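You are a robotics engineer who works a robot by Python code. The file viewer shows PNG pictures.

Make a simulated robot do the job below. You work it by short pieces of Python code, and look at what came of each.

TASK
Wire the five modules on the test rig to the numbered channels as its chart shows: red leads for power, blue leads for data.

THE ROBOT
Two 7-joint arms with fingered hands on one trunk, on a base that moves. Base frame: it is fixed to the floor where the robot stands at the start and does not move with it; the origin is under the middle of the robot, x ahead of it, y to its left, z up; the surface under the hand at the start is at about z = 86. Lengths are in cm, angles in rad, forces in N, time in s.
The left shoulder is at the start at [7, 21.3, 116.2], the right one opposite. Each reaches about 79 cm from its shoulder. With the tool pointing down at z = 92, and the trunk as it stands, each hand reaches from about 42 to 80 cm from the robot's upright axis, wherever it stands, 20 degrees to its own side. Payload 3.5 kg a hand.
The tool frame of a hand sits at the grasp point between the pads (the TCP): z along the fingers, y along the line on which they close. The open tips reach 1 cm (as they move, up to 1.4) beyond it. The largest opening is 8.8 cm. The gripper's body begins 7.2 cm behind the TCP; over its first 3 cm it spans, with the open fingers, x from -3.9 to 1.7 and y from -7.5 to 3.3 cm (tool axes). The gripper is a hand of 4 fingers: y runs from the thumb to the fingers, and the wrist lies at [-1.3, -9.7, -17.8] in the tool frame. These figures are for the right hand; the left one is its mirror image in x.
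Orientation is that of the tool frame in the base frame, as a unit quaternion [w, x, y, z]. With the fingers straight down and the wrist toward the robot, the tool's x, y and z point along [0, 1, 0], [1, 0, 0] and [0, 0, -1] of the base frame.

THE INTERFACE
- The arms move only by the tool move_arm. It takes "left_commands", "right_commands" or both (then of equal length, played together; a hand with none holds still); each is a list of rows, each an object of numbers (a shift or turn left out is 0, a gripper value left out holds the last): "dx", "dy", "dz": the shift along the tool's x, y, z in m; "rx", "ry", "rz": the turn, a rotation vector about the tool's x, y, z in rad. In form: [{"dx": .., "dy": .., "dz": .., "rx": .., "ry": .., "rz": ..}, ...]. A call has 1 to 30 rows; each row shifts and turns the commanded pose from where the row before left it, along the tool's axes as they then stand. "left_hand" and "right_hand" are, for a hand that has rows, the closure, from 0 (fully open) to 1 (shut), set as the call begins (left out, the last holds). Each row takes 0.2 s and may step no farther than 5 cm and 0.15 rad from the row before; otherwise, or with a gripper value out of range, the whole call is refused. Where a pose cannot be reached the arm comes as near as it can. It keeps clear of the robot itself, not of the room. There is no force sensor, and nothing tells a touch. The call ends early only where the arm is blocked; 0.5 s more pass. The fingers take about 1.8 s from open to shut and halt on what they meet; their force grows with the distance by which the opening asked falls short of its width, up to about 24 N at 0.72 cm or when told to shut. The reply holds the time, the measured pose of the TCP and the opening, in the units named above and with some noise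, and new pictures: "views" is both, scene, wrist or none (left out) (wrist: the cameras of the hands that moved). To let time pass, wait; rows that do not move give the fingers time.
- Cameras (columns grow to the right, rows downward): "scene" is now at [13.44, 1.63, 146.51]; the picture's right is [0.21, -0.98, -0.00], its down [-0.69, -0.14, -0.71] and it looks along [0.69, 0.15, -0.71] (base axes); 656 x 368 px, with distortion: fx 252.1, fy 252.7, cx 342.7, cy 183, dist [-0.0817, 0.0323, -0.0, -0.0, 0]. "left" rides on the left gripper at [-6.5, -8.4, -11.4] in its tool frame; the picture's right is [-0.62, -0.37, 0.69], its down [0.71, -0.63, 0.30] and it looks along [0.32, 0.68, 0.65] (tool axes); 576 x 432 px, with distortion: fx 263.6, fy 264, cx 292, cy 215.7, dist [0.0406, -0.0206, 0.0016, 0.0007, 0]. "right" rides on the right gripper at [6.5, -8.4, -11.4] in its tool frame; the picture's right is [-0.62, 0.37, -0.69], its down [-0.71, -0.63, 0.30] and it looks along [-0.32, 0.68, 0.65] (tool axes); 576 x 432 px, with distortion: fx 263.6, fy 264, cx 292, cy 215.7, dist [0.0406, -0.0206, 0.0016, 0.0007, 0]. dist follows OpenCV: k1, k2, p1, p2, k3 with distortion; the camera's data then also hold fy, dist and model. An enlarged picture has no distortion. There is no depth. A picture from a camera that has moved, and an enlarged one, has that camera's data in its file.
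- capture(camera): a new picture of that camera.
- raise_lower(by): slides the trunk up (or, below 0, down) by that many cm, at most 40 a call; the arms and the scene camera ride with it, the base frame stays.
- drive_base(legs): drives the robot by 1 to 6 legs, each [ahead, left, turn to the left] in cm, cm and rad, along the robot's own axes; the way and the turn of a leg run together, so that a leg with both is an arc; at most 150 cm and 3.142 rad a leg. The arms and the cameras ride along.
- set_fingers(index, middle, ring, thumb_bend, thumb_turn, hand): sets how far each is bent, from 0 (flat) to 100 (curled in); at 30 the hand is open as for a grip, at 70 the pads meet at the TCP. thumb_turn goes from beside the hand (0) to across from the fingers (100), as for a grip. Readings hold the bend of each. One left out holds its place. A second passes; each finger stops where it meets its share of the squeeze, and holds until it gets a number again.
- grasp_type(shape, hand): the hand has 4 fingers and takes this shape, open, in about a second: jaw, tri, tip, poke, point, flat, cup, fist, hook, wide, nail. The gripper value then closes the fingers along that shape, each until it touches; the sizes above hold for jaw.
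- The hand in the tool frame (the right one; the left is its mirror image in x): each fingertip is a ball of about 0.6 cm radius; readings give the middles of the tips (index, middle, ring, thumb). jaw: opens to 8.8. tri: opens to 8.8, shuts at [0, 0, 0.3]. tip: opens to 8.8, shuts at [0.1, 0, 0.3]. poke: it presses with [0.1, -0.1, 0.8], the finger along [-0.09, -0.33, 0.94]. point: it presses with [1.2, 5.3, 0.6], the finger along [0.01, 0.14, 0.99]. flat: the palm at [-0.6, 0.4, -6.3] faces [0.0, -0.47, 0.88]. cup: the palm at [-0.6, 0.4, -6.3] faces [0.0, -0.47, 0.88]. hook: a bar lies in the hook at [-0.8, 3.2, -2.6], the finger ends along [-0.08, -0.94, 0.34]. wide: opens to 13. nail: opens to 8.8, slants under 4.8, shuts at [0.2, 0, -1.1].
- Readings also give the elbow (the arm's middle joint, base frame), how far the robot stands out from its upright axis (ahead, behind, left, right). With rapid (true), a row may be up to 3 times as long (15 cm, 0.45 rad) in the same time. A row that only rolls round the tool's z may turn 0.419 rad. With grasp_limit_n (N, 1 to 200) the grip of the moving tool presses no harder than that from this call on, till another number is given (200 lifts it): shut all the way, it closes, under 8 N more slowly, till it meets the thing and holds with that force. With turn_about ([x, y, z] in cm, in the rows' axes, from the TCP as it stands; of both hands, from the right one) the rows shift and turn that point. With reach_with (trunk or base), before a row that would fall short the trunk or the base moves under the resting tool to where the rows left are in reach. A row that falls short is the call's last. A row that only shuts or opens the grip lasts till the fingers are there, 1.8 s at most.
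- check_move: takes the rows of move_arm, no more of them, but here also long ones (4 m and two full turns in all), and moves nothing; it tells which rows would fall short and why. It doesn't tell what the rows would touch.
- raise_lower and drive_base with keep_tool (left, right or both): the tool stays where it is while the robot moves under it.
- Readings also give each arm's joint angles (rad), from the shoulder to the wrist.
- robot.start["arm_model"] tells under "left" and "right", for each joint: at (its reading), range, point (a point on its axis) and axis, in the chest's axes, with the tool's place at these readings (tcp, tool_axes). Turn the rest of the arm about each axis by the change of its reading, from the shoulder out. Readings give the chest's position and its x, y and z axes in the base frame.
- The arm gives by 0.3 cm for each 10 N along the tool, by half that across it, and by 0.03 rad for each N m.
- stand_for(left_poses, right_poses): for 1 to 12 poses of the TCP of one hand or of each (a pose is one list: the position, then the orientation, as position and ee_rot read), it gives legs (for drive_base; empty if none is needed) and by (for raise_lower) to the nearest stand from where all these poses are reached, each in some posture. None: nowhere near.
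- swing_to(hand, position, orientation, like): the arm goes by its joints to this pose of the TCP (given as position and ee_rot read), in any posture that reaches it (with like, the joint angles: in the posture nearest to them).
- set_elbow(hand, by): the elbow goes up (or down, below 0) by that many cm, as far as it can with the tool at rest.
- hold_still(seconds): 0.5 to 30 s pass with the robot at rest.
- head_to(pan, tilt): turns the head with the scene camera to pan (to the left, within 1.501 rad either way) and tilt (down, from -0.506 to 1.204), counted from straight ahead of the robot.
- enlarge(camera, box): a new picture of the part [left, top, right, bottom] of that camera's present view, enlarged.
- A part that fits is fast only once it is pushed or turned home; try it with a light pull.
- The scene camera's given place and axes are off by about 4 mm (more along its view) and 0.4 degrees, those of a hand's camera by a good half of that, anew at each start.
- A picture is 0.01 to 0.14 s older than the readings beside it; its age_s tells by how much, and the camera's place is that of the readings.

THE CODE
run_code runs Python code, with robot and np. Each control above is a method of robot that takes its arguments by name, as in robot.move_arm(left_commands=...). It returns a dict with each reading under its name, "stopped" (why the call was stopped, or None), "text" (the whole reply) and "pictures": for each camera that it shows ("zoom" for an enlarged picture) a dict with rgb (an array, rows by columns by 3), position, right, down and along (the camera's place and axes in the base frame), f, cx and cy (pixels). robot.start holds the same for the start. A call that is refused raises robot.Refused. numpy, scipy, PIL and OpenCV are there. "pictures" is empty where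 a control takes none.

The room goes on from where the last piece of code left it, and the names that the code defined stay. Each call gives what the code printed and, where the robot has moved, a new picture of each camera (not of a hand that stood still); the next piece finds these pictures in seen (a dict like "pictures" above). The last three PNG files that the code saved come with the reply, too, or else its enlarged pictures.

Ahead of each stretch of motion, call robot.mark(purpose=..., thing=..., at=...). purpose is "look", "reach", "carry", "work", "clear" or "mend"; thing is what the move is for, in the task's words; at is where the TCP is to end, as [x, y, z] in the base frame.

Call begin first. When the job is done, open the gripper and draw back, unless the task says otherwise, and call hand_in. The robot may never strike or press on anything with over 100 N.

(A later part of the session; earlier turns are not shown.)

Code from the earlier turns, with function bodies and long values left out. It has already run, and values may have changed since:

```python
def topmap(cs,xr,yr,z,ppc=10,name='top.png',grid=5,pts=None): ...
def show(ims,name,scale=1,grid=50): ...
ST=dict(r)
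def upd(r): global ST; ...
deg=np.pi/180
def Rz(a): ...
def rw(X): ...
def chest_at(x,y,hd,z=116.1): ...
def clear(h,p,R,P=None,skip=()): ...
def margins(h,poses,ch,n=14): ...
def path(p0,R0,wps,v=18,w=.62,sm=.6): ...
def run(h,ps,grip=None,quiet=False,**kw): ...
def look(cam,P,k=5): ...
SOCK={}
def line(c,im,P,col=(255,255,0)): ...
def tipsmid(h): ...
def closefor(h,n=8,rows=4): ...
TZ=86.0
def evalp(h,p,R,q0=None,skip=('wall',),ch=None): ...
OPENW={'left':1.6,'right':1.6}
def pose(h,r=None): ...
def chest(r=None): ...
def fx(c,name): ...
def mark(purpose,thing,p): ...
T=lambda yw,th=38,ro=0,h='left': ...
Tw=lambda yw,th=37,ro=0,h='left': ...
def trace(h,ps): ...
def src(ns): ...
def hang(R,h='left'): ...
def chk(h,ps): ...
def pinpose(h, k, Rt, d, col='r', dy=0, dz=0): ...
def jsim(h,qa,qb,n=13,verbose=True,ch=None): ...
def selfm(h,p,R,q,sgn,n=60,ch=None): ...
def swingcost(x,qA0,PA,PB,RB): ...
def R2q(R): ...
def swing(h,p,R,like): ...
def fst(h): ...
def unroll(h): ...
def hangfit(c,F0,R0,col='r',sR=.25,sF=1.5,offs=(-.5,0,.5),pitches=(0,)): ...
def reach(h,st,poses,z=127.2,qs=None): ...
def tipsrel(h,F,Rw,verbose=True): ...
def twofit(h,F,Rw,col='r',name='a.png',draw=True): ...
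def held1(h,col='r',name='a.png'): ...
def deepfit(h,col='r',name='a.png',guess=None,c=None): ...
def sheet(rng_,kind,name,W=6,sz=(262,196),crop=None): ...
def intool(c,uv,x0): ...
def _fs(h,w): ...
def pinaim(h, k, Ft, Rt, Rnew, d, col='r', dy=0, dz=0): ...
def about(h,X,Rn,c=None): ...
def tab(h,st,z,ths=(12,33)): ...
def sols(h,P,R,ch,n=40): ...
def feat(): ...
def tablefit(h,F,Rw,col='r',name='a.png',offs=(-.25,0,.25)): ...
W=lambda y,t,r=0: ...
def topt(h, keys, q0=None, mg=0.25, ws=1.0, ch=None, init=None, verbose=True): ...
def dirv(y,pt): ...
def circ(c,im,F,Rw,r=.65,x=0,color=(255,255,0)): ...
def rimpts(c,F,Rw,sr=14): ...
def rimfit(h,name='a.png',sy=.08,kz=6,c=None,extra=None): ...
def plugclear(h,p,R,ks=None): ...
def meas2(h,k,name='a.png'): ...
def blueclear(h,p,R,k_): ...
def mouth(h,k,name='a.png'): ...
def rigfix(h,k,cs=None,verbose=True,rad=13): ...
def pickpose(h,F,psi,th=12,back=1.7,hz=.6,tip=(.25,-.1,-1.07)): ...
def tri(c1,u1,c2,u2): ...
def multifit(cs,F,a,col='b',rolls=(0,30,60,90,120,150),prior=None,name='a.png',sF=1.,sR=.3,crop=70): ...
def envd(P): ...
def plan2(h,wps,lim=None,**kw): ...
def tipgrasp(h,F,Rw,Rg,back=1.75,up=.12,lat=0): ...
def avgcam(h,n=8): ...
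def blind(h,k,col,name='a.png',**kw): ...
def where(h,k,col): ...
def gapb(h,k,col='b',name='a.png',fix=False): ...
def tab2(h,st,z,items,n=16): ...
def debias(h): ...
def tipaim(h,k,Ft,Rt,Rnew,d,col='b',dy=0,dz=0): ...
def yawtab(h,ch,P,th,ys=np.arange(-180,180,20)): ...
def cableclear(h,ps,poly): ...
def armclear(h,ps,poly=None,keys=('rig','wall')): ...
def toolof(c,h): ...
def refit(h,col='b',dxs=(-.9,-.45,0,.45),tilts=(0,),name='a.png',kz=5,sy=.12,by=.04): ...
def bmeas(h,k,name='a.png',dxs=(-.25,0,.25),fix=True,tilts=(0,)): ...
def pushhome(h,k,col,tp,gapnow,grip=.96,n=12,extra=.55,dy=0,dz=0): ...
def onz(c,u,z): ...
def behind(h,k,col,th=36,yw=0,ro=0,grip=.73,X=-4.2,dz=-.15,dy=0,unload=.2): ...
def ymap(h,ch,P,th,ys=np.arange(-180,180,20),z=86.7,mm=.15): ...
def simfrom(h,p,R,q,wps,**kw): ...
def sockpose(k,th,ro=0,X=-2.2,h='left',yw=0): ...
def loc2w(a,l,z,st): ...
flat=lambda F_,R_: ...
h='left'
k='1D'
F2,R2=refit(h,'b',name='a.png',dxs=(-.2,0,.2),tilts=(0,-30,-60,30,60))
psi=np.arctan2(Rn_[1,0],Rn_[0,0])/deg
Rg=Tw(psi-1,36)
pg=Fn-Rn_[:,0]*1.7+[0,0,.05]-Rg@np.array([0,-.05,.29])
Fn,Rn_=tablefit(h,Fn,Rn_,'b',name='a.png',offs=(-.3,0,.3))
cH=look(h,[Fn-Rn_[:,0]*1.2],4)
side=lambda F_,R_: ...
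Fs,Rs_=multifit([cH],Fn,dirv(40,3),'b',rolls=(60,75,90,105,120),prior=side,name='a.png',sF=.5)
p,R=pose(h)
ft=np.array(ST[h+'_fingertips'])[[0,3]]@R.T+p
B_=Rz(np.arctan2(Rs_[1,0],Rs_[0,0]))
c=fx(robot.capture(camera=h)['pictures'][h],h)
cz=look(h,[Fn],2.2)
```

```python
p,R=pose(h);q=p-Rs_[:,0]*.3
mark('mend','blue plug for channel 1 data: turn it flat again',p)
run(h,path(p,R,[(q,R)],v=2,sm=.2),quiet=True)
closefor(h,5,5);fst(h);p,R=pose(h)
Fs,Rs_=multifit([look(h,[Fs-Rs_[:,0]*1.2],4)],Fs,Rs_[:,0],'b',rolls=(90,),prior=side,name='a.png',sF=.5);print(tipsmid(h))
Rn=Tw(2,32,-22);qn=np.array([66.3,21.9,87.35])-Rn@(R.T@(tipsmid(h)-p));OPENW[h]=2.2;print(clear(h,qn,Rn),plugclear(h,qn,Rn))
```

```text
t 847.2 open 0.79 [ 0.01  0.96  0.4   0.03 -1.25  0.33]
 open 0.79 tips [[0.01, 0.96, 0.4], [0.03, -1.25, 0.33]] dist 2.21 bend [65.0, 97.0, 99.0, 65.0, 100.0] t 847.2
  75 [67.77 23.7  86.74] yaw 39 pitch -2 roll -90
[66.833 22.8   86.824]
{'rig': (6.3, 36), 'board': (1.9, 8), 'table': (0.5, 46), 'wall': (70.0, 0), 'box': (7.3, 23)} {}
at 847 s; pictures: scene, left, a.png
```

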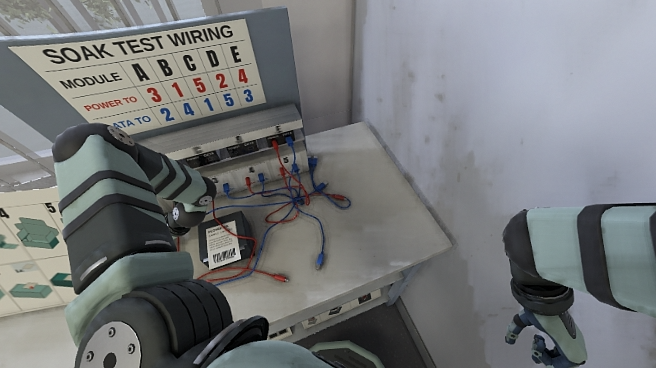

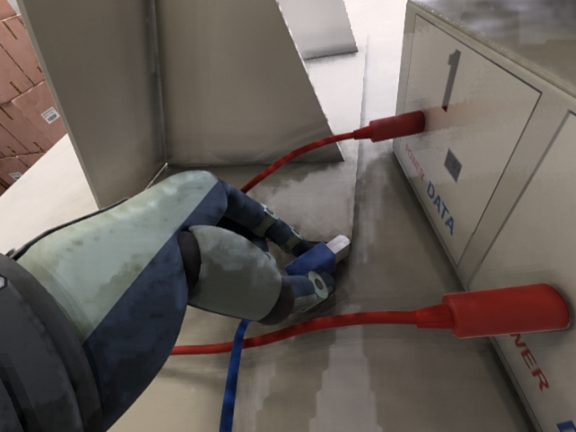

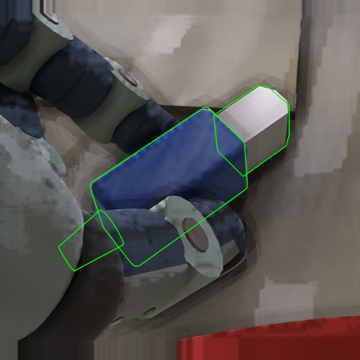

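```python
Rn=Tw(3,31,-19);qn=np.array([66.5,21.8,87.4])-Rn@(R.T@(tipsmid(h)-p))
ps=plan2(h,[(p+[0,0,.5],R,2),(qn,Rn,2)],w=.5,sm=.3);assert plan2.ok
run(h,ps);c1=look(h,[tipsmid(h)],3);p,R=pose(h)
run(h,[(p,R)]*3,grip=.68,grasp_limit_n=10,quiet=True);fst(h)
c2=look(h,[tipsmid(h)],3);show([c1,c2],'a.png',scale=1.3,grid=0)
```

```text
sim rows 9 err 0.00 margin 0.35 q [ 2.41  0.96 -0.93  1.92  0.    0.45  1.46] elbow [ 54.  10. 133.] {'rig': (3.1, 36, 0), 'board': (2.7, 9, 8), 'table': (0.7, 46, 8), 'wall': (55.2, 49, 0), 'box': (0.7, 20, 0)} 
check: every row is in reach 
t 849.5 left [66.18 21.92 87.46] err [-0.14 -0.11 -0.2 ] [-0.4  0.2  0.1] open 0.84 q [ 2.64  1.04 -0.98  1.92  0.14  0.46  1.36] chest z 123.16
 open 2.68 tips [[-0.07, 2.06, 0.36], [0.02, -2.12, 0.33]] dist 4.18 bend [57.0, 93.0, 95.0, 58.0, 100.0] t 851.2
at 851 s; pictures: scene, left, a.png
```

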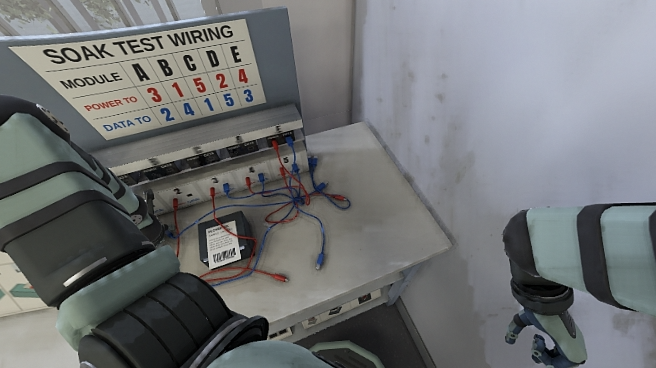

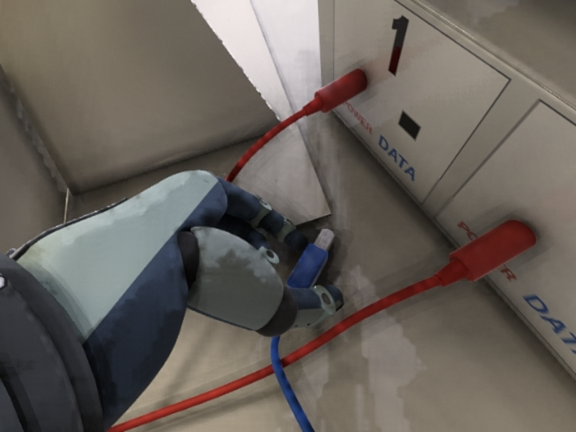

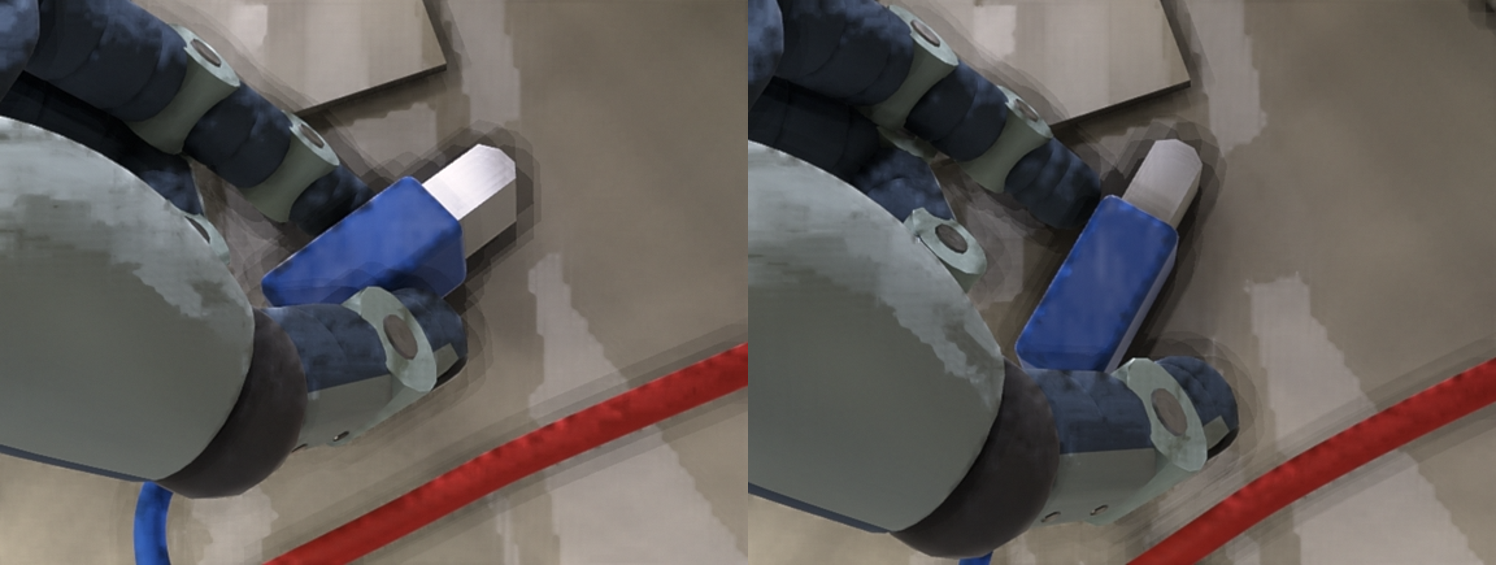

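```python
cH=look(h,[tipsmid(h)],4)
Fs,Rs_=multifit([cH],np.array([67.3,23.2,86.8]),dirv(47,0),'b',rolls=(0,45,75,90,105,135),prior=side,name='a.png',sF=.6)
p,R=pose(h);ft=np.array(ST[h+'_fingertips'])[[0,3]]@R.T+p;B_=Rz(np.arctan2(Rs_[1,0],Rs_[0,0]));print(((ft-Fs)@B_).round(2),ft.round(2))
c=fx(robot.capture(camera=h)['pictures'][h],h);cz=look(h,[Fs],2.2);topmap([c,cz],(60,75),(15,30),86.2,ppc=50,name='b.png',grid=1)
```

```text
107 [67.1  22.84 87.06] yaw 34 pitch 7 roll -73
  106 [67.1  22.84 87.07] yaw 34 pitch 7 roll -73
  87 [67.08 22.8  86.8 ] yaw 35 pitch -1 roll -86
[[-0.08  1.29 -0.36]
 [-2.2  -2.07  0.95]] [[66.31 23.87 86.71]
 [66.44 19.9  88.02]]
at 851 s; pictures: a.png, b.png
```

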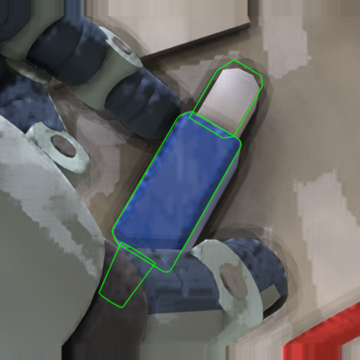

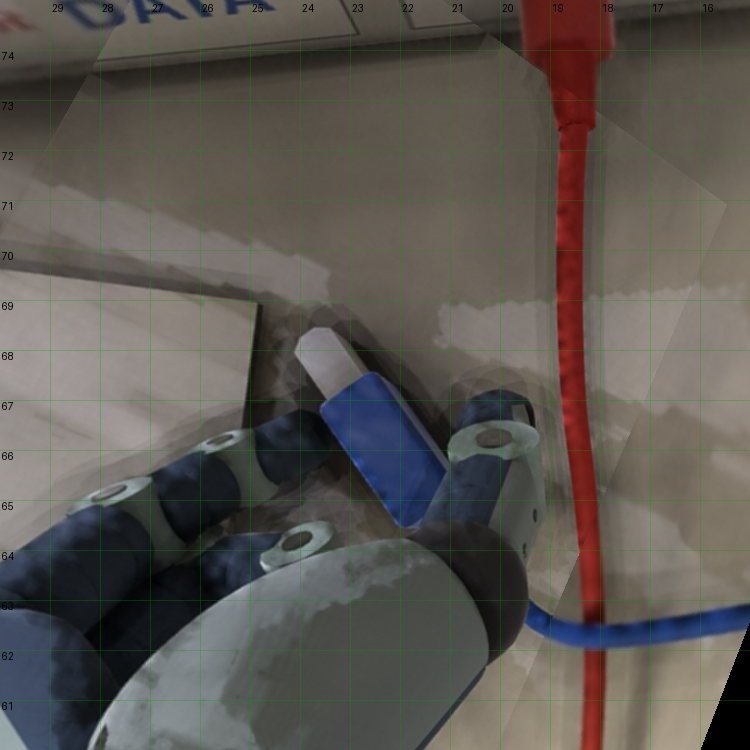

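```python
p,R=pose(h);ftl=np.array(ST[h+'_fingertips'])[[0,3]];Rn=Tw(24,28,0);B_=Rz(35*deg);cen=Fs-B_[:,0]*1.4;cen[2]=86.8
q=cen+B_[:,1]*-1.55+[0,0,.5]-Rn@ftl[1];OPENW[h]=2.8;print(clear(h,q,Rn),(q+Rn@ftl[0]-cen)@B_)
run(h,path(p,R,[(q,Rn)],v=2,w=.45,sm=.3)+[(q,Rn)]);fst(h)
cH=look(h,[cen],4)
Fs,Rs_=multifit([cH],np.array([67.1,22.84,86.8]),dirv(37,0),'b',rolls=(0,45,75,90,105,135),prior=side,name='a.png',sF=.8)
p,R=pose(h);ft=np.array(ST[h+'_fingertips'])[[0,3]]@R.T+p;B_=Rz(np.arctan2(Rs_[1,0],Rs_[0,0]));print(((ft-Fs)@B_).round(2),ft.round(2));show([cH],'b.png',scale=1.3,grid=0)
```

```text
{'rig': (2.4, 36), 'board': (6.8, 32), 'table': (1.6, 43), 'wall': (61.2, 0), 'box': (2.0, 20)} [0.889 2.535 0.516]
t 853.4 left [66.03 22.61 87.44] err [ 0.18 -0.04 -0.16] [ 0.4  0.3 -0.1] open 2.58 q [ 2.22  1.08 -0.27  1.75  1.    0.26  1.84] chest z 123.16
 open 2.58 tips [[-0.01, 2.11, 0.37], [0.02, -2.12, 0.33]] dist 4.23 bend [56.0, 93.0, 95.0, 58.0, 100.0] t 853.4
  87 [67.25 22.71 86.77] yaw 35 pitch -3 roll -88
  86 [67.25 22.71 86.76] yaw 35 pitch -3 roll -89
  86 [67.25 22.69 86.81] yaw 35 pitch -3 roll -88
[[-0.49  2.65  0.33]
 [-1.32 -1.5   0.38]] [[65.34 24.61 87.1 ]
 [67.01 20.72 87.15]]
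at 853 s; pictures: scene, left, a.png, b.png
```

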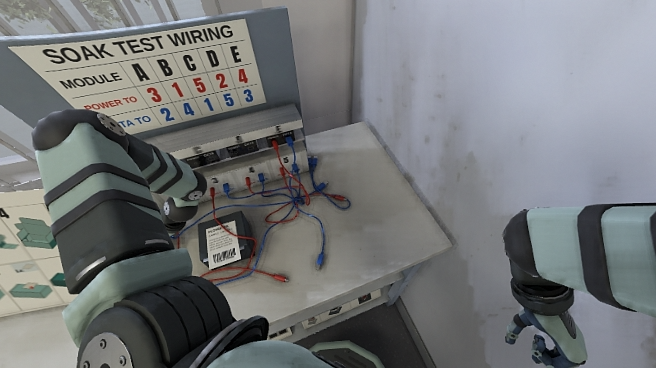

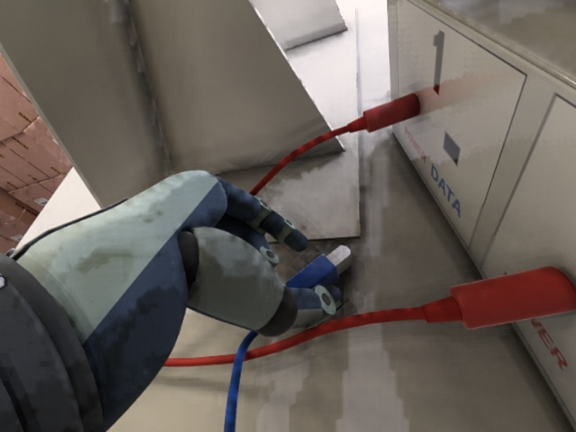

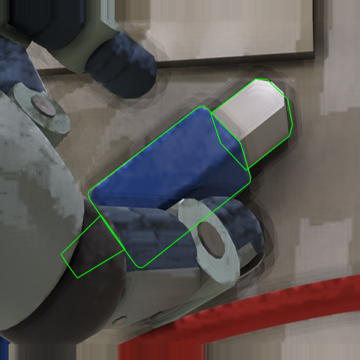

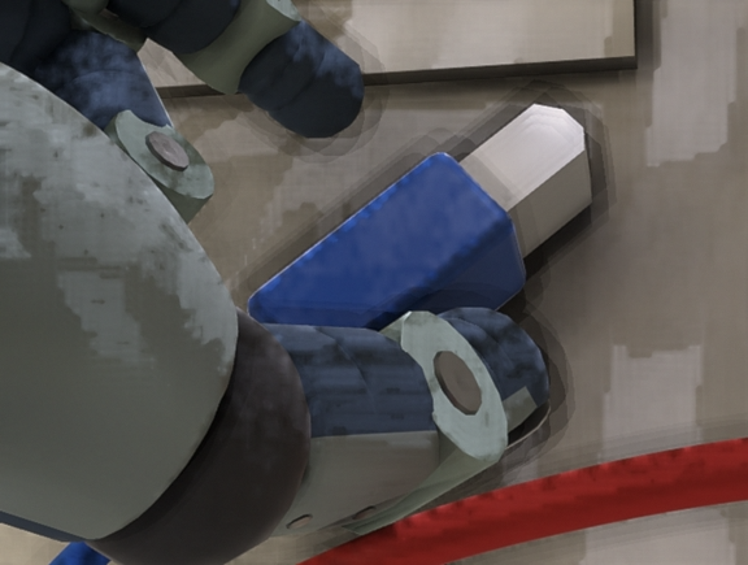

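```python
p,R=pose(h);L_=B_[:,1]
wps=[(p+L_*.45+[0,0,.05],R),(p+L_*1.2+[0,0,.65],R),(p+L_*1.8+[0,0,.9],R)]
print(clear(h,*wps[-1]));mark('mend','blue plug for channel 1 data: roll it flat',wps[-1][0])
run(h,path(p,R,wps,v=2,sm=.2)+[wps[-1]]);
cH=look(h,[cen+L_*1.0],3.3);show([cH],'b.png',scale=1.4,grid=0)
anyr=lambda F_,R_:np.r_[(F_[2]-R_[2,0]*1.4-TZ-.75)/.2,R_[2,0]/.15]
Fs,Rs_=multifit([cH],Fs+L_*1.3,dirv(40,0),'b',rolls=(0,20,45,75,90,105,135,160),prior=anyr,name='a.png',sF=.8)
```

```text
{'rig': (3.1, 36), 'board': (5.0, 32), 'table': (2.4, 43), 'wall': (62.9, 0), 'box': (3.8, 20)}
t 855.1 left [65.04 24.04 88.5 ] err [ 0.03 -0.05  0.16] [0. 0. 0.] open 2.56 q [ 2.34  1.08 -0.4   1.8   0.96  0.28  1.82] chest z 123.16
  69 [65.75 23.6  87.02] yaw 53 pitch -4 roll -90
  62 [65.75 23.68 86.92] yaw 52 pitch -2 roll -90
  60 [65.74 23.71 86.89] yaw 52 pitch -2 roll 88
at 855 s; pictures: scene, left, b.png, a.png
```

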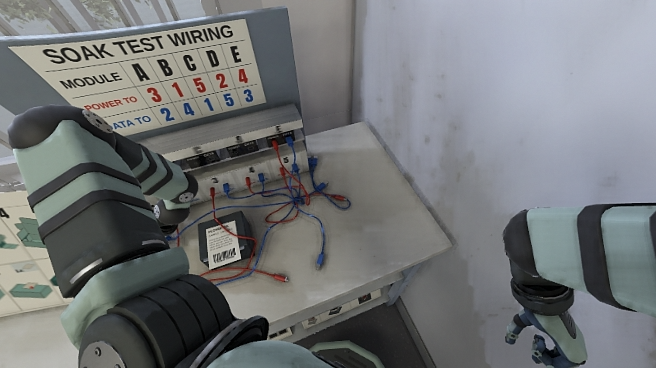

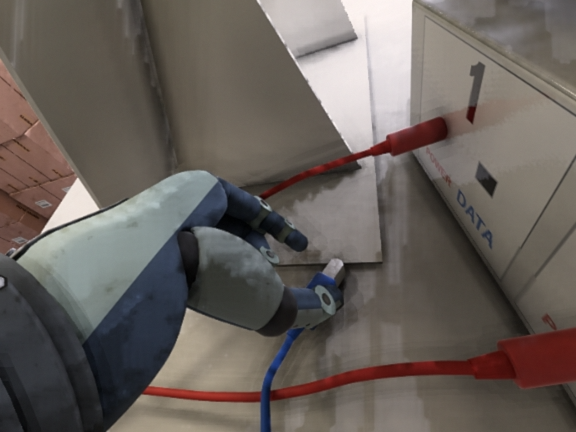

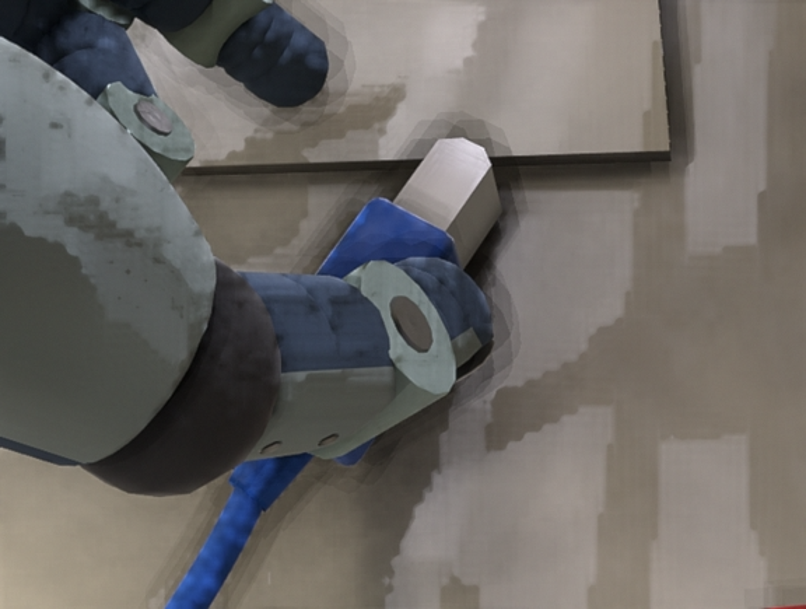

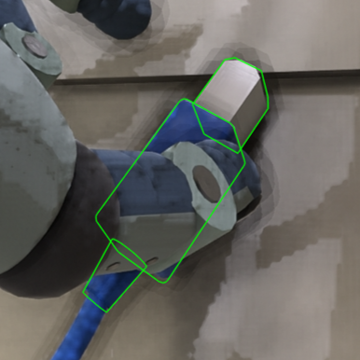

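```python
p,R=pose(h);Fs=np.array([65.75,23.65,86.8]);B_=Rz(52.5*deg);Rn=Tw(24,28);fi=np.array([0,1.82,.36])
def at_index(P): return np.array(P,float)-Rn@fi
a=Fs-B_[:,0]*.5+B_[:,1]*1.45;a[2]=87.0;b_=np.array([65.55,23.2,86.95])
wps=[(at_index(a+[0,0,1.1]),Rn),(at_index(a),Rn),(at_index(b_),Rn),(at_index(b_+[-.15,.2,1.55]),Rn)]
OPENW[h]=2.3;ps=plan2(h,wps,v=2.6,sm=.3);assert plan2.ok
run(h,ps,grip=.73,grasp_limit_n=10);fst(h)
cH=look(h,[np.array([66,22,86.8])],3.5);show([cH],'b.png',scale=1.4,grid=0)
Fs,Rs_=multifit([cH],np.array([66.7,22.8,86.8]),dirv(38,0),'b',rolls=(0,90),prior=side,name='a.png',sF=.8)
p,R=pose(h);ft=np.array(ST[h+'_fingertips'])[[0,3]]@R.T+p;B_=Rz(np.arctan2(Rs_[1,0],Rs_[0,0]));print(((ft-Fs)@B_).round(2),ft.round(2))
```

```text
sim rows 13 err 0.00 margin 0.51 q [ 2.17  0.9  -0.35  1.81  0.87  0.16  1.95] elbow [ 56.   6. 131.] {'rig': (2.3, 36, 8), 'board': (5.1, 32, 0), 'table': (1.3, 43, 6), 'wall': (53.6, 54, 12), 'box': (1.1, 21, 8)} 
check: every row is in reach 
t 858.0 left [65.83 21.75 88.78] err [-0.16  0.08 -0.04] [-0.2 -0.3  0.2] open 2.18 q [ 2.26  1.06 -0.26  1.79  1.06  0.26  1.86] chest z 123.15
 open 2.18 tips [[0.03, 1.8, 0.42], [-0.02, -1.9, 0.28]] dist 3.70 bend [58.0, 93.0, 95.0, 59.0, 100.0] t 858.0
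  78 [66.45 22.7  86.9 ] yaw 45 pitch -4 roll -89
  57 [66.36 22.89 86.57] yaw 50 pitch -11 roll 15
[[-0.31  1.38  1.5 ]
 [-1.64 -2.08  1.63]] [[65.26 23.47 88.41]
 [66.74 20.07 88.53]]
at 858 s; pictures: scene, left, b.png, a.png
```

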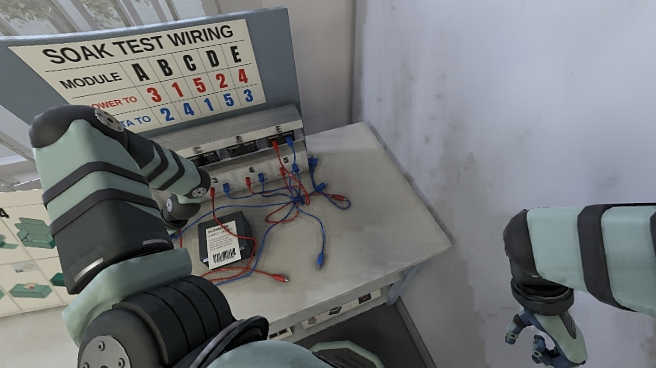

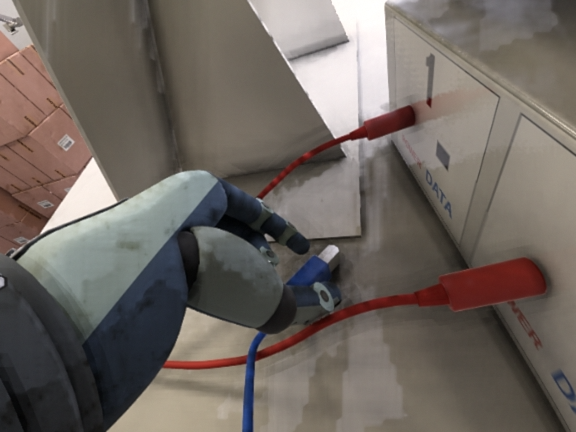

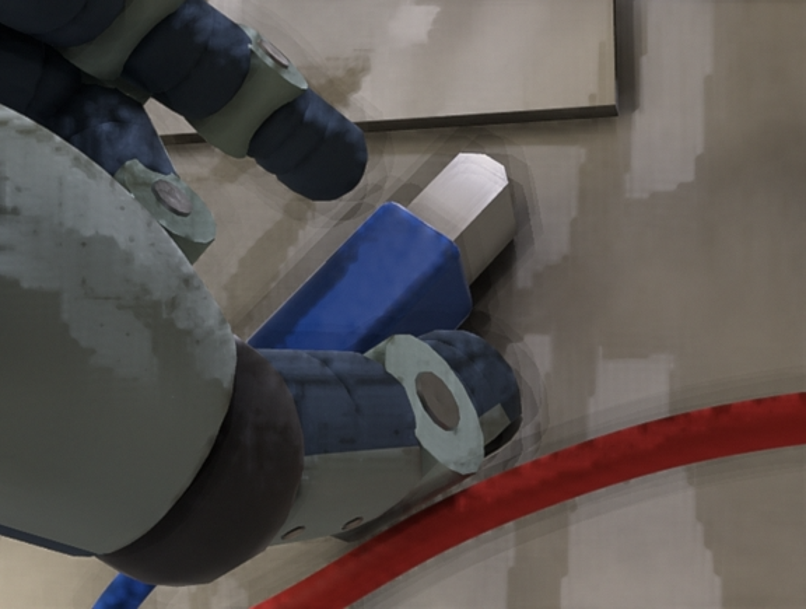

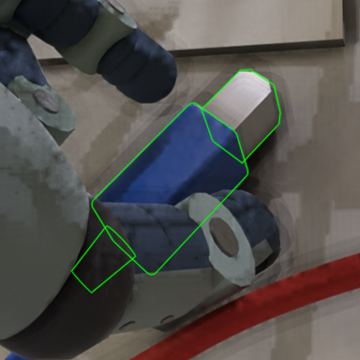

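```python
Fs=np.array([66.5,22.68,86.8]);B_=Rz(44.5*deg);Rn=Tw(27,28);fi=np.array([0,1.3,.36]);o=Fs-B_[:,0]*1.25;o[2]=0
pts=[(.35,88.45),(.35,87.88),(1.0,87.84),(1.55,87.68),(2.05,87.4)]
wps=[(at_index(o+B_[:,1]*a_+[0,0,z_]),Rn) for a_,z_ in pts];OPENW[h]=1.4
p,R=pose(h);ps1=path(p,R,wps[:2],v=2,sm=.3);print([clear(h,*w_) for w_ in wps[1::3]])
run(h,ps1+[ps1[-1]],grip=.84,grasp_limit_n=10);fst(h);c1=look(h,[np.array([66,22,86.8])],3.5)
p,R=pose(h);ft=np.array(ST[h+'_fingertips'])[[0,3]]@R.T+p;print(((ft-o)@B_).round(2))
show([c1],'a.png',scale=1.4,grid=0)
```

```text
[{'rig': (2.2, 36), 'board': (8.0, 33), 'table': (2.2, 43), 'wall': (59.1, 0), 'box': (1.1, 21)}, {'rig': (3.2, 36), 'board': (6.6, 32), 'table': (1.7, 43), 'wall': (60.4, 0), 'box': (1.6, 21)}]
t 859.9 left [65.88 20.65 88.35] err [ 0.08 -0.17  0.15] [-0.1 -0.   0.2] open 1.27 q [ 2.19  1.05 -0.18  1.75  1.09  0.2   1.91] chest z 123.09
 open 1.27 tips [[0.03, 1.17, 0.33], [0.01, -1.27, 0.22]] dist 2.44 bend [64.0, 93.0, 95.0, 64.0, 100.0] t 859.9
[[-0.14  0.06 88.05]
 [-0.91 -2.25 88.15]]
at 860 s; pictures: scene, left, a.png
```

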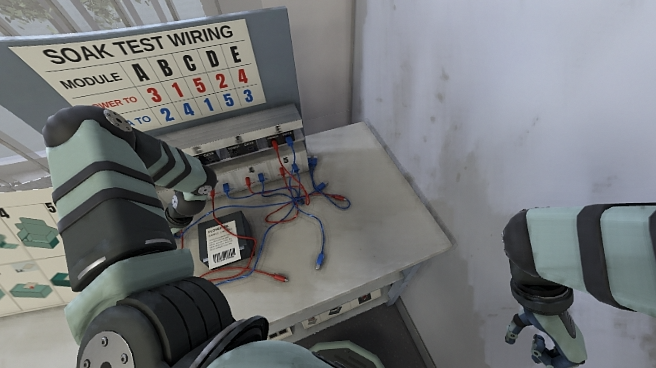

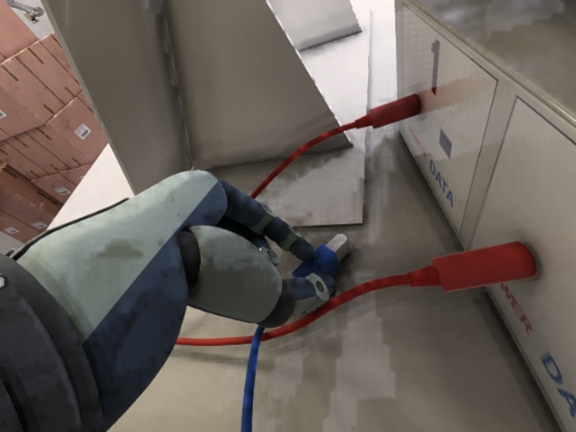

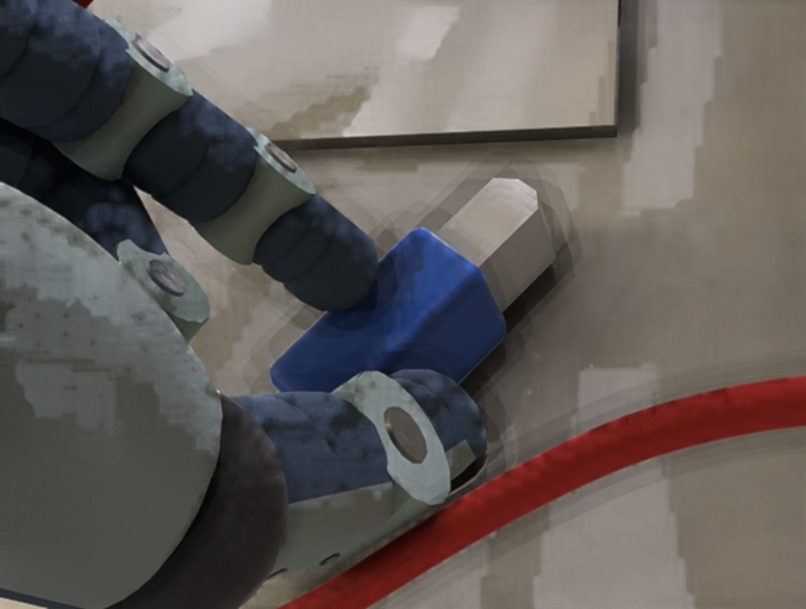

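```python
L_=B_[:,1];p,R=pose(h)
wps=[(p+L_*.7+[0,0,.08],R),(p+L_*1.3+[0,0,.05],R),(p+L_*1.9+[0,0,-.12],R)]
run(h,path(p,R,wps,v=1.8,sm=.2)+[wps[-1]]);c1=look(h,[np.array([65.5,22.5,86.8])],3.5)
p,R=pose(h);ft=np.array(ST[h+'_fingertips'])[[0,3]]@R.T+p;print(((ft-o)@B_).round(2))
show([c1],'b.png',scale=1.4,grid=0)
Fs2,Rs2=multifit([c1],Fs+L_*1.2,dirv(48,0),'b',rolls=(0,20,45,75,90,105,135,160),prior=anyr,name='a.png',sF=.8)
```

```text
t 861.6 left [64.58 22.13 88.04] err [ 0.03  0.12 -0.19] [ 0.3  0.3 -0. ] open 1.54 q [ 2.25  1.08 -0.25  1.79  1.07  0.24  1.9 ] chest z 123.14
[[ 0.02  2.2  87.8 ]
 [-0.85 -0.4  87.75]]
  90 [65.68 23.29 86.97] yaw 51 pitch -3 roll 89
  88 [65.68 23.29 86.95] yaw 51 pitch -3 roll 89
  88 [65.68 23.29 86.95] yaw 51 pitch -3 roll 89
at 863 s; pictures: scene, left, b.png, a.png
```

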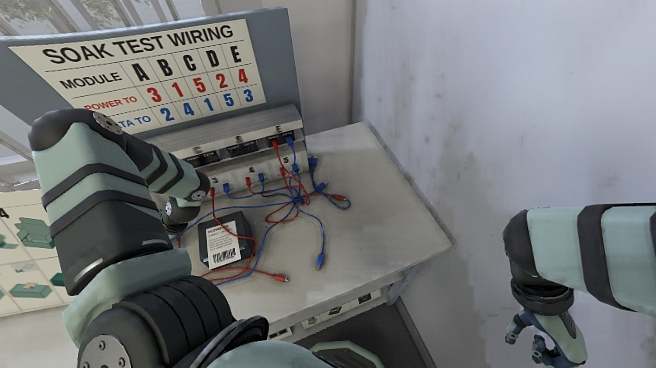

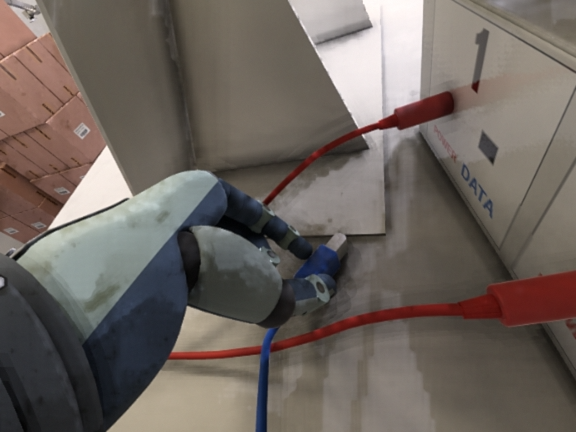

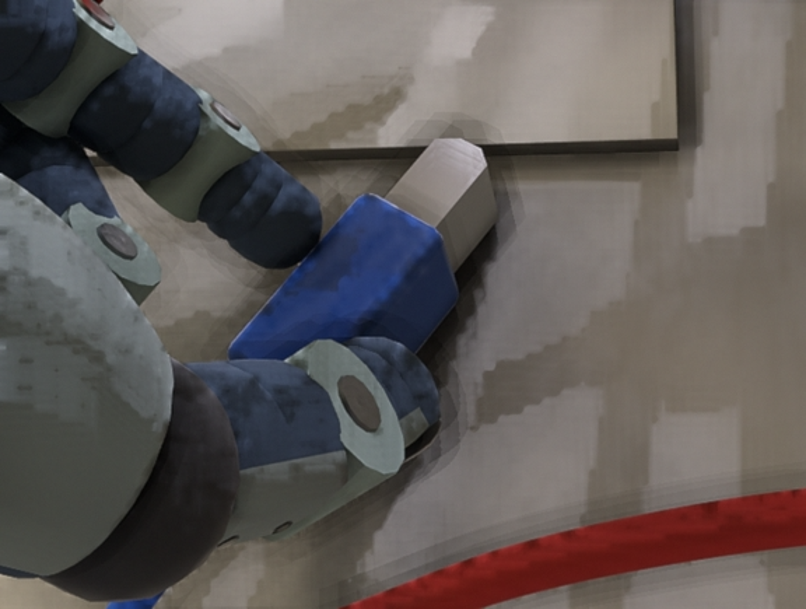

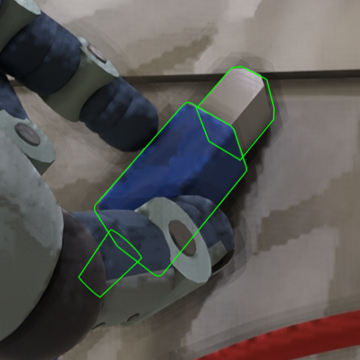

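```python
OPENW['left']=.8;OPENW['right']=.8
ch=chest()
def sidepose(h,k,th,ro,X=-2.3):
    R=T(0,th,ro,h);return rw(SOCK[k]+[X,0,0])-R@np.array([0,0,.3]),R
for k_ in ('1D','2D','AD','BD','CD','DD'):
    o=[]
    for ro in (-90,90):
        for th in (35,50,65,80,110,130):
            q,Rn=sidepose('left',k_,th,ro);cl=clear('left',q,Rn);w=min(cl,key=lambda a:cl[a][0]);pc=min([v[0] for v in plugclear('left',q,Rn).values()]+[9])
            if cl[w][0]>.3 and pc>-.2:
                m=margins('left',[(q,Rn)],ch,n=20)[0];o.append('ro%d th%d %s %.1f pl %.1f m %.2f'%(ro,th,w,cl[w][0],pc,m))
    print('L',k_,' | '.join(o))
for st,z in (((8.2,-8,.8),123),((8.2,5,.6),120),((8.2,10,.8),123)):
  chR=chest_at(*st,z)
  for k_ in ('1D','2D','AD','BD','CD'):
    o=[]
    for th in (35,50,65,80):
            q,Rn=sidepose('right',k_,th,90);cl=clear('right',q,Rn);w=min(cl,key=lambda a:cl[a][0]);pc=min([v[0] for v in plugclear('right',q,Rn).values()]+[9])
            if cl[w][0]>.3 and pc>-.2:
                m=margins('right',[(q,Rn)],chR,n=20)[0];o.append('th%d %s %.1f pl %.1f m %.2f'%(th,w,cl[w][0],pc,m))
    print('R',st,k_,' | '.join(o))
```

```text
L 1D ro-90 th130 table 1.8 pl 0.5 m 0.71
L 2D ro-90 th65 table 1.8 pl 2.5 m 0.72 | ro-90 th80 box 0.8 pl 9.0 m 0.60
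L AD ro-90 th110 rig 2.7 pl 9.0 m 0.47 | ro-90 th130 rig 2.1 pl 9.0 m 0.51 | ro90 th65 box 0.8 pl 9.0 m 0.24
L BD ro-90 th80 board 1.7 pl 9.0 m 0.39 | ro-90 th110 rig 2.7 pl 9.0 m 0.31 | ro-90 th130 rig 2.1 pl 9.0 m 0.46 | ro90 th130 board 0.5 pl 9.0 m -1.00
L CD ro-90 th35 rig 2.2 pl 9.0 m 0.48 | ro-90 th50 rig 2.5 pl 9.0 m 0.44 | ro-90 th65 rig 2.7 pl 9.0 m 0.34 | ro-90 th80 rig 2.8 pl 9.0 m 0.26 | ro-90 th110 rig 2.7 pl 9.0 m 0.37 | ro-90 th130 rig 2.1 pl 9.0 m 0.56 | ro90 th35 rig 1.3 pl 0.6 m 0.11 | ro90 th50 box 0.6 pl 1.5 m -1.00
L DD ro-90 th35 rig 2.2 pl 9.0 m 0.51 | ro-90 th50 rig 2.5 pl 9.0 m 0.41 | ro-90 th65 rig 2.7 pl 9.0 m 0.31 | ro-90 th80 rig 2.8 pl 9.0 m 0.30 | ro-90 th110 rig 2.7 pl 2.5 m 0.53 | ro-90 th130 rig 2.1 pl 0.5 m 0.47 | ro90 th35 rig 1.3 pl 0.6 m 0.05 | ro90 th50 rig 2.5 pl 1.5 m -1.00 | ro90 th65 rig 2.7 pl 9.0 m -1.00 | ro90 th80 rig 2.8 pl 9.0 m -1.00
R (8.2, -8, 0.8) 1D th35 rig 1.3 pl 0.8 m 1.12 | th50 table 1.8 pl 2.5 m 1.09 | th65 table 1.8 pl 9.0 m 0.97 | th80 board 1.0 pl 2.0 m 0.80
R (8.2, -8, 0.8) 2D 
R (8.2, -8, 0.8) AD th35 rig 2.2 pl 9.0 m 0.92 | th50 rig 2.5 pl 9.0 m 0.79 | th65 board 1.8 pl 9.0 m 0.51
R (8.2, -8, 0.8) BD th35 rig 2.2 pl 9.0 m 0.67 | th50 rig 2.5 pl 9.0 m 0.61 | th65 rig 2.7 pl 9.0 m 0.53 | th80 rig 2.8 pl 9.0 m 0.35
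R (8.2, -8, 0.8) CD th35 rig 2.2 pl 9.0 m 0.59 | th50 rig 2.5 pl 9.0 m 0.46 | th65 rig 2.7 pl 9.0 m 0.42 | th80 rig 2.8 pl 9.0 m 0.38
R (8.2, 5, 0.6) 1D th35 rig 1.3 pl 0.8 m 0.89 | th50 table 1.8 pl 2.5 m 0.82 | th65 table 1.8 pl 9.0 m 0.84 | th80 board 1.0 pl 2.0 m 0.76
R (8.2, 5, 0.6) 2D 
R (8.2, 5, 0.6) AD th35 rig 2.2 pl 9.0 m 0.73 | th50 rig 2.5 pl 9.0 m 0.67 | th65 board 1.8 pl 9.0 m 0.45
R (8.2, 5, 0.6) BD th35 rig 2.2 pl 9.0 m 0.62 | th50 rig 2.5 pl 9.0 m 0.49 | th65 rig 2.7 pl 9.0 m 0.46 | th80 rig 2.8 pl 9.0 m 0.30
R (8.2, 5, 0.6) CD th35 rig 2.2 pl 9.0 m 0.63 | th50 rig 2.5 pl 9.0 m 0.48 | th65 rig 2.7 pl 9.0 m 0.37 | th80 rig 2.8 pl 9.0 m 0.36
R (8.2, 10, 0.8) 1D th35 rig 1.3 pl 0.8 m 0.76 | th50 table 1.8 pl 2.5 m 0.65 | th65 table 1.8 pl 9.0 m 0.61 | th80 board 1.0 pl 2.0 m 0.68
R (8.2, 10, 0.8) 2D 
R (8.2, 10, 0.8) AD th35 rig 2.2 pl 9.0 m 0.54 | th50 rig 2.5 pl 9.0 m 0.42 | th65 board 1.8 pl 9.0 m 0.42
R (8.2, 10, 0.8) BD th35 rig 2.2 pl 9.0 m 0.52 | th50 rig 2.5 pl 9.0 m 0.39 | th65 rig 2.7 pl 9.0 m 0.29 | th80 rig 2.8 pl 9.0 m 0.29
R (8.2, 10, 0.8) CD th35 rig 2.2 pl 9.0 m 0.57 | th50 rig 2.5 pl 9.0 m 0.45 | th65 rig 2.7 pl 9.0 m 0.35 | th80 rig 2.8 pl 9.0 m 0.25
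at 863 s; pictures: none, as the robot has not moved
```

```python
cS=look('scene',[[68,-26,87]],8)
topmap([cS,look('scene',[[72,-27,87]],4)],(56,88),(-40,-12),86.5,ppc=32,name='top.png',grid=2)
CR5=np.array([[74,-14.4,102.6],[70.5,-14.8,101.5],[67,-16.5,98.5],[64.3,-18.6,94],[63,-19.2,89.5],[66,-19,89],[71,-17,89]])
CA=np.array([[74.4,-18.6,102.6],[70.5,-18.3,101],[67.5,-16,96],[66,-14.6,90],[65.5,-16,87.5]])
c=fx(robot.capture(camera='scene')['pictures']['scene'],'scene');cz=look('scene',[[68,-18,94]],4.5);im=cz['rgb'].copy();line(cz,im,CR5);line(cz,im,CA,(0,255,255));show([im],'b.png',scale=1.6,grid=0)
OPENW[h]=1.6;q0=np.array(ST[h+'_joint angles'])
for yw in (-145,-125,20,0):
    for th in (-20,0,15):
        Rn=Tw(yw,th);P=np.array([66.5,-26.3,86.9]);e,m,cl,q=evalp(h,P,Rn,q0=[2,.4,.3,1.6,0,.3,0 if yw<-90 else 2.5]);print(yw,th,'e %.2f m %.2f'%(e,m),cl['rig'],cl['table'],cableclear(h,[(P,Rn)],CR5),cableclear(h,[(P,Rn)],CA),q.round(2))
```

```text
-145 -20 e 0.00 m 0.60 (9.9, 46) (0.9, 43) (3.4, 21, 0) (5.9, 19, 0) [ 2.    0.19  0.02  1.84  0.12  0.57 -0.52]
-145 0 e 0.00 m 0.77 (8.6, 32) (1.0, 43) (0.4, 21, 0) (2.0, 16, 0) [ 2.01  0.43 -0.04  1.75 -0.24  0.29 -0.68]
-145 15 e 0.00 m 0.91 (7.0, 32) (1.0, 43) (-0.6, 1, 0) (-0.7, 18, 0) [ 1.95  0.58 -0.03  1.6  -0.44  0.03 -0.65]
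-125 -20 e 0.00 m 0.51 (9.3, 46) (0.9, 43) (5.2, 44, 0) (7.9, 17, 0) [ 1.96  0.11  0.16  1.77  0.55  0.45 -0.01]
-125 0 e 0.00 m 0.70 (8.6, 46) (1.0, 43) (1.8, 19, 0) (3.7, 17, 0) [ 2.02  0.38  0.09  1.81  0.1   0.45 -0.25]
-125 15 e 0.00 m 0.75 (7.6, 32) (1.0, 43) (-0.6, 19, 0) (0.8, 17, 0) [ 1.99  0.57  0.04  1.76 -0.21  0.33 -0.38]
20 -20 e 0.84 m 0.15 (5.5, 36) (0.9, 43) (3.7, 41, 0) (7.0, 41, 0) [ 1.34  0.12 -0.1   0.2  -0.02 -1.86  2.43]
20 0 e 0.00 m 0.30 (7.1, 36) (1.0, 43) (3.9, 41, 0) (7.3, 41, 0) [ 1.56 -0.1  -0.21  0.69  0.49 -1.45  2.23]
20 15 e 0.00 m 0.19 (9.4, 36) (1.0, 43) (4.1, 41, 0) (7.5, 41, 0) [ 1.56 -0.21 -0.19  0.79  0.75 -1.26  2.24]
0 -20 e 0.00 m 0.29 (8.2, 7) (0.9, 43) (4.1, 41, 0) (7.3, 45, 0) [ 1.4  -0.   -0.32  0.34  0.09 -1.72  2.04]
0 0 e 0.00 m 0.22 (10.8, 36) (1.0, 43) (3.9, 41, 0) (7.2, 41, 0) [ 1.66 -0.18 -0.21  0.94  0.51 -1.17  1.99]
0 15 e 0.00 m 0.17 (11.8, 40) (1.0, 43) (3.8, 41, 0) (7.1, 41, 0) [ 1.71 -0.23 -0.07  1.11  0.75 -0.88  2.08]
at 863 s; pictures: top.png, b.png
```

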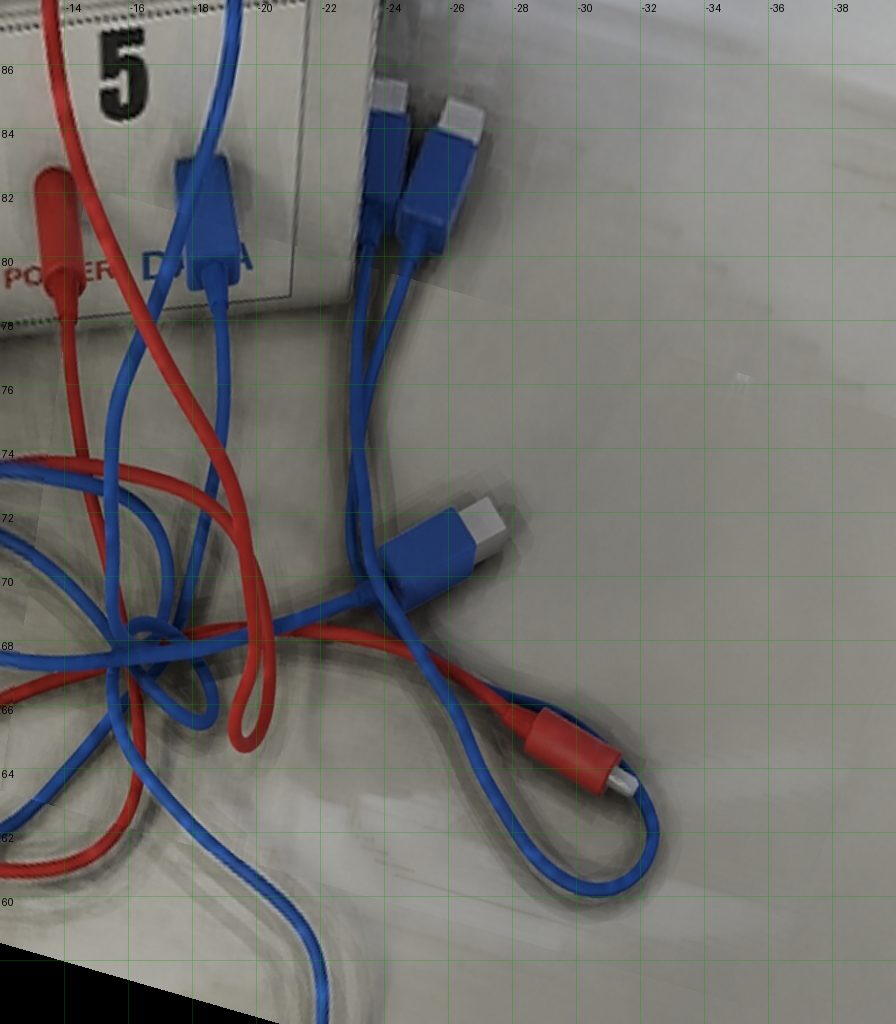

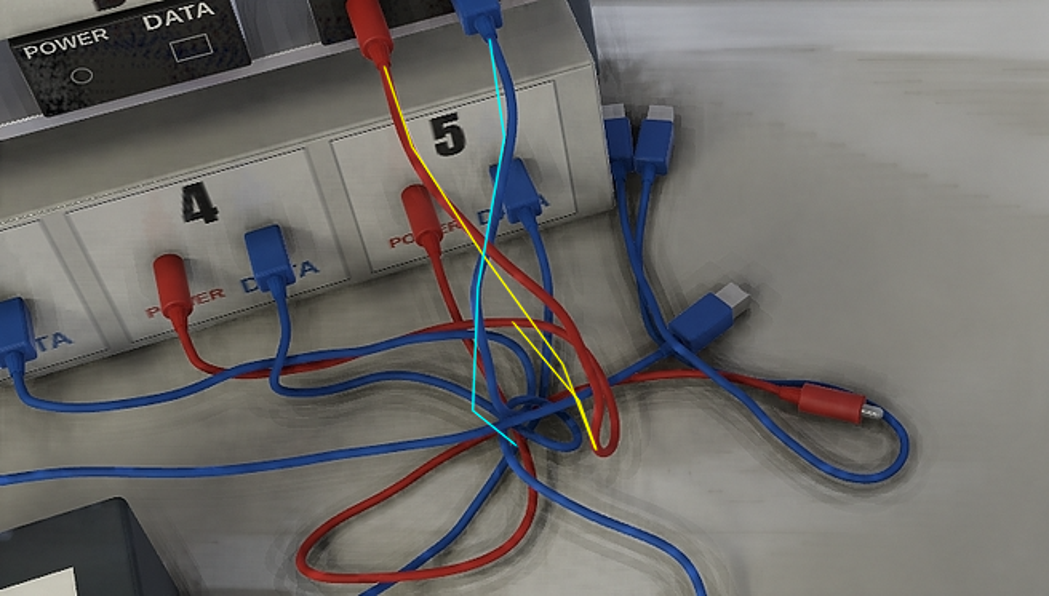

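```python
CR5[:,1]-=np.array([0,.3,1.2,1,.4,.5,.8])
p,R=pose(h);GP=np.array([64.3,-26.95,86.55]);Rg=Tw(-150,-14);pg=GP-Rg@np.array([-.25,-.1,-1.07]);hov=pg+[-1,-.5,6.5];OPENW[h]=1.6
wps=[(p+[0,-.2,3.5],R,6),((63,13,98),Tw(10,18)),((59,-4,102),Tw(-35,5)),((57.5,-20,100),Tw(-100,-10)),(hov,Rg)]
ps=plan2(h,wps,v=20,w=.68);trace(h,ps);print(cableclear(h,ps,CR5),cableclear(h,ps,CA));armclear(h,ps,CR5)
```

```text
sim rows 30 err 0.00 margin 0.06 q [ 2.18  0.46  0.19  1.99  0.18  0.48 -0.78] elbow [ 54.  -8. 136.] {'rig': (3.2, 36, 0), 'board': (5.4, 33, 3), 'table': (2.1, 43, 0), 'wall': (24.3, 41, 29), 'box': (2.0, 21, 0)} 
check: every row is in reach 
0.43/4 0.45/4 0.47/4 0.49/4 0.51/4 0.44/3 0.35/3 0.28/3 0.21/3 0.16/3 0.11/3 0.09/3 0.07/3 0.06/3 0.06/3 0.06/3 0.07/3 0.08/3 0.10/3 0.12/3 0.14/3 0.17/3 0.21/3 0.25/3 0.30/3 0.35/3 0.42/3 0.48/3 0.52/3 0.53/3
(5.0, 46, 24) (7.5, 46, 23)
arm axis to ('rig', 'wall') cable: 14/60/23 14/60/23 15/60/23 15/59/24 16/58/24 17/56/24 19/54/25 20/52/25 22/50/25 24/48/25 25/47/25 27/45/26 28/44/27 29/42/27 30/41/27 30/40/27 31/39/27 31/39/27 32/38/27 32/37/27 32/36/27 32/36/27 31/35/26 29/36/24 28/36/22 26/36/21 25/36/19 23/36/17 22/36/16 22/35/16
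at 863 s; pictures: scene
```

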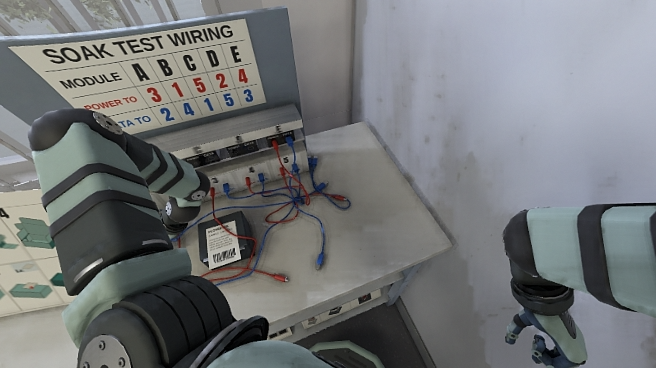

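```python
wps=[(p+[0,-.2,3.5],R,6),((63.5,13,97.5),Tw(10,16)),((60.5,-4,100.5),Tw(-35,2)),((58,-20,99),Tw(-100,-10)),(hov,Rg)]
ps=plan2(h,wps,v=20,w=.68);print(cableclear(h,ps,CR5),cableclear(h,ps,CA));assert plan2.ok
mark('reach','upper leg of the last spare blue lead (it lies over the other lead\'s plug)',pg)
run(h,ps,grip=.78,grasp_limit_n=10)
upd(robot.grasp_type(shape='nail',hand=h));fst(h)
cH=look(h,[GP],2.5);show([cH],'a.png',scale=1.6)
topmap([cH],(56,76),(-36,-18),86.3,ppc=36,name='top.png',grid=2)
```

```text
sim rows 30 err 0.00 margin 0.14 q [ 2.18  0.44  0.17  1.99  0.16  0.48 -0.77] elbow [ 54.  -8. 136.] {'rig': (3.2, 36, 0), 'board': (5.5, 33, 3), 'table': (2.1, 43, 0), 'wall': (24.3, 41, 29), 'box': (2.0, 21, 0)} 
check: every row is in reach 
(4.6, 46, 23) (7.1, 46, 23)
t 869.7 left [ 63.77 -27.36  92.  ] err [-0.01 -0.07 -0.07] [ 0.   0.2 -0. ] open 1.96 q [ 2.17  0.52  0.25  2.    0.24  0.5  -0.82] chest z 123.13
 open 8.0 tips [[-0.05, 4.69, 0.2], [0.07, -4.85, 0.15]] dist 9.54 bend [31.0, 93.0, 95.0, 34.0, 98.0] t 870.6
at 872 s; pictures: scene, left, a.png, top.png
```

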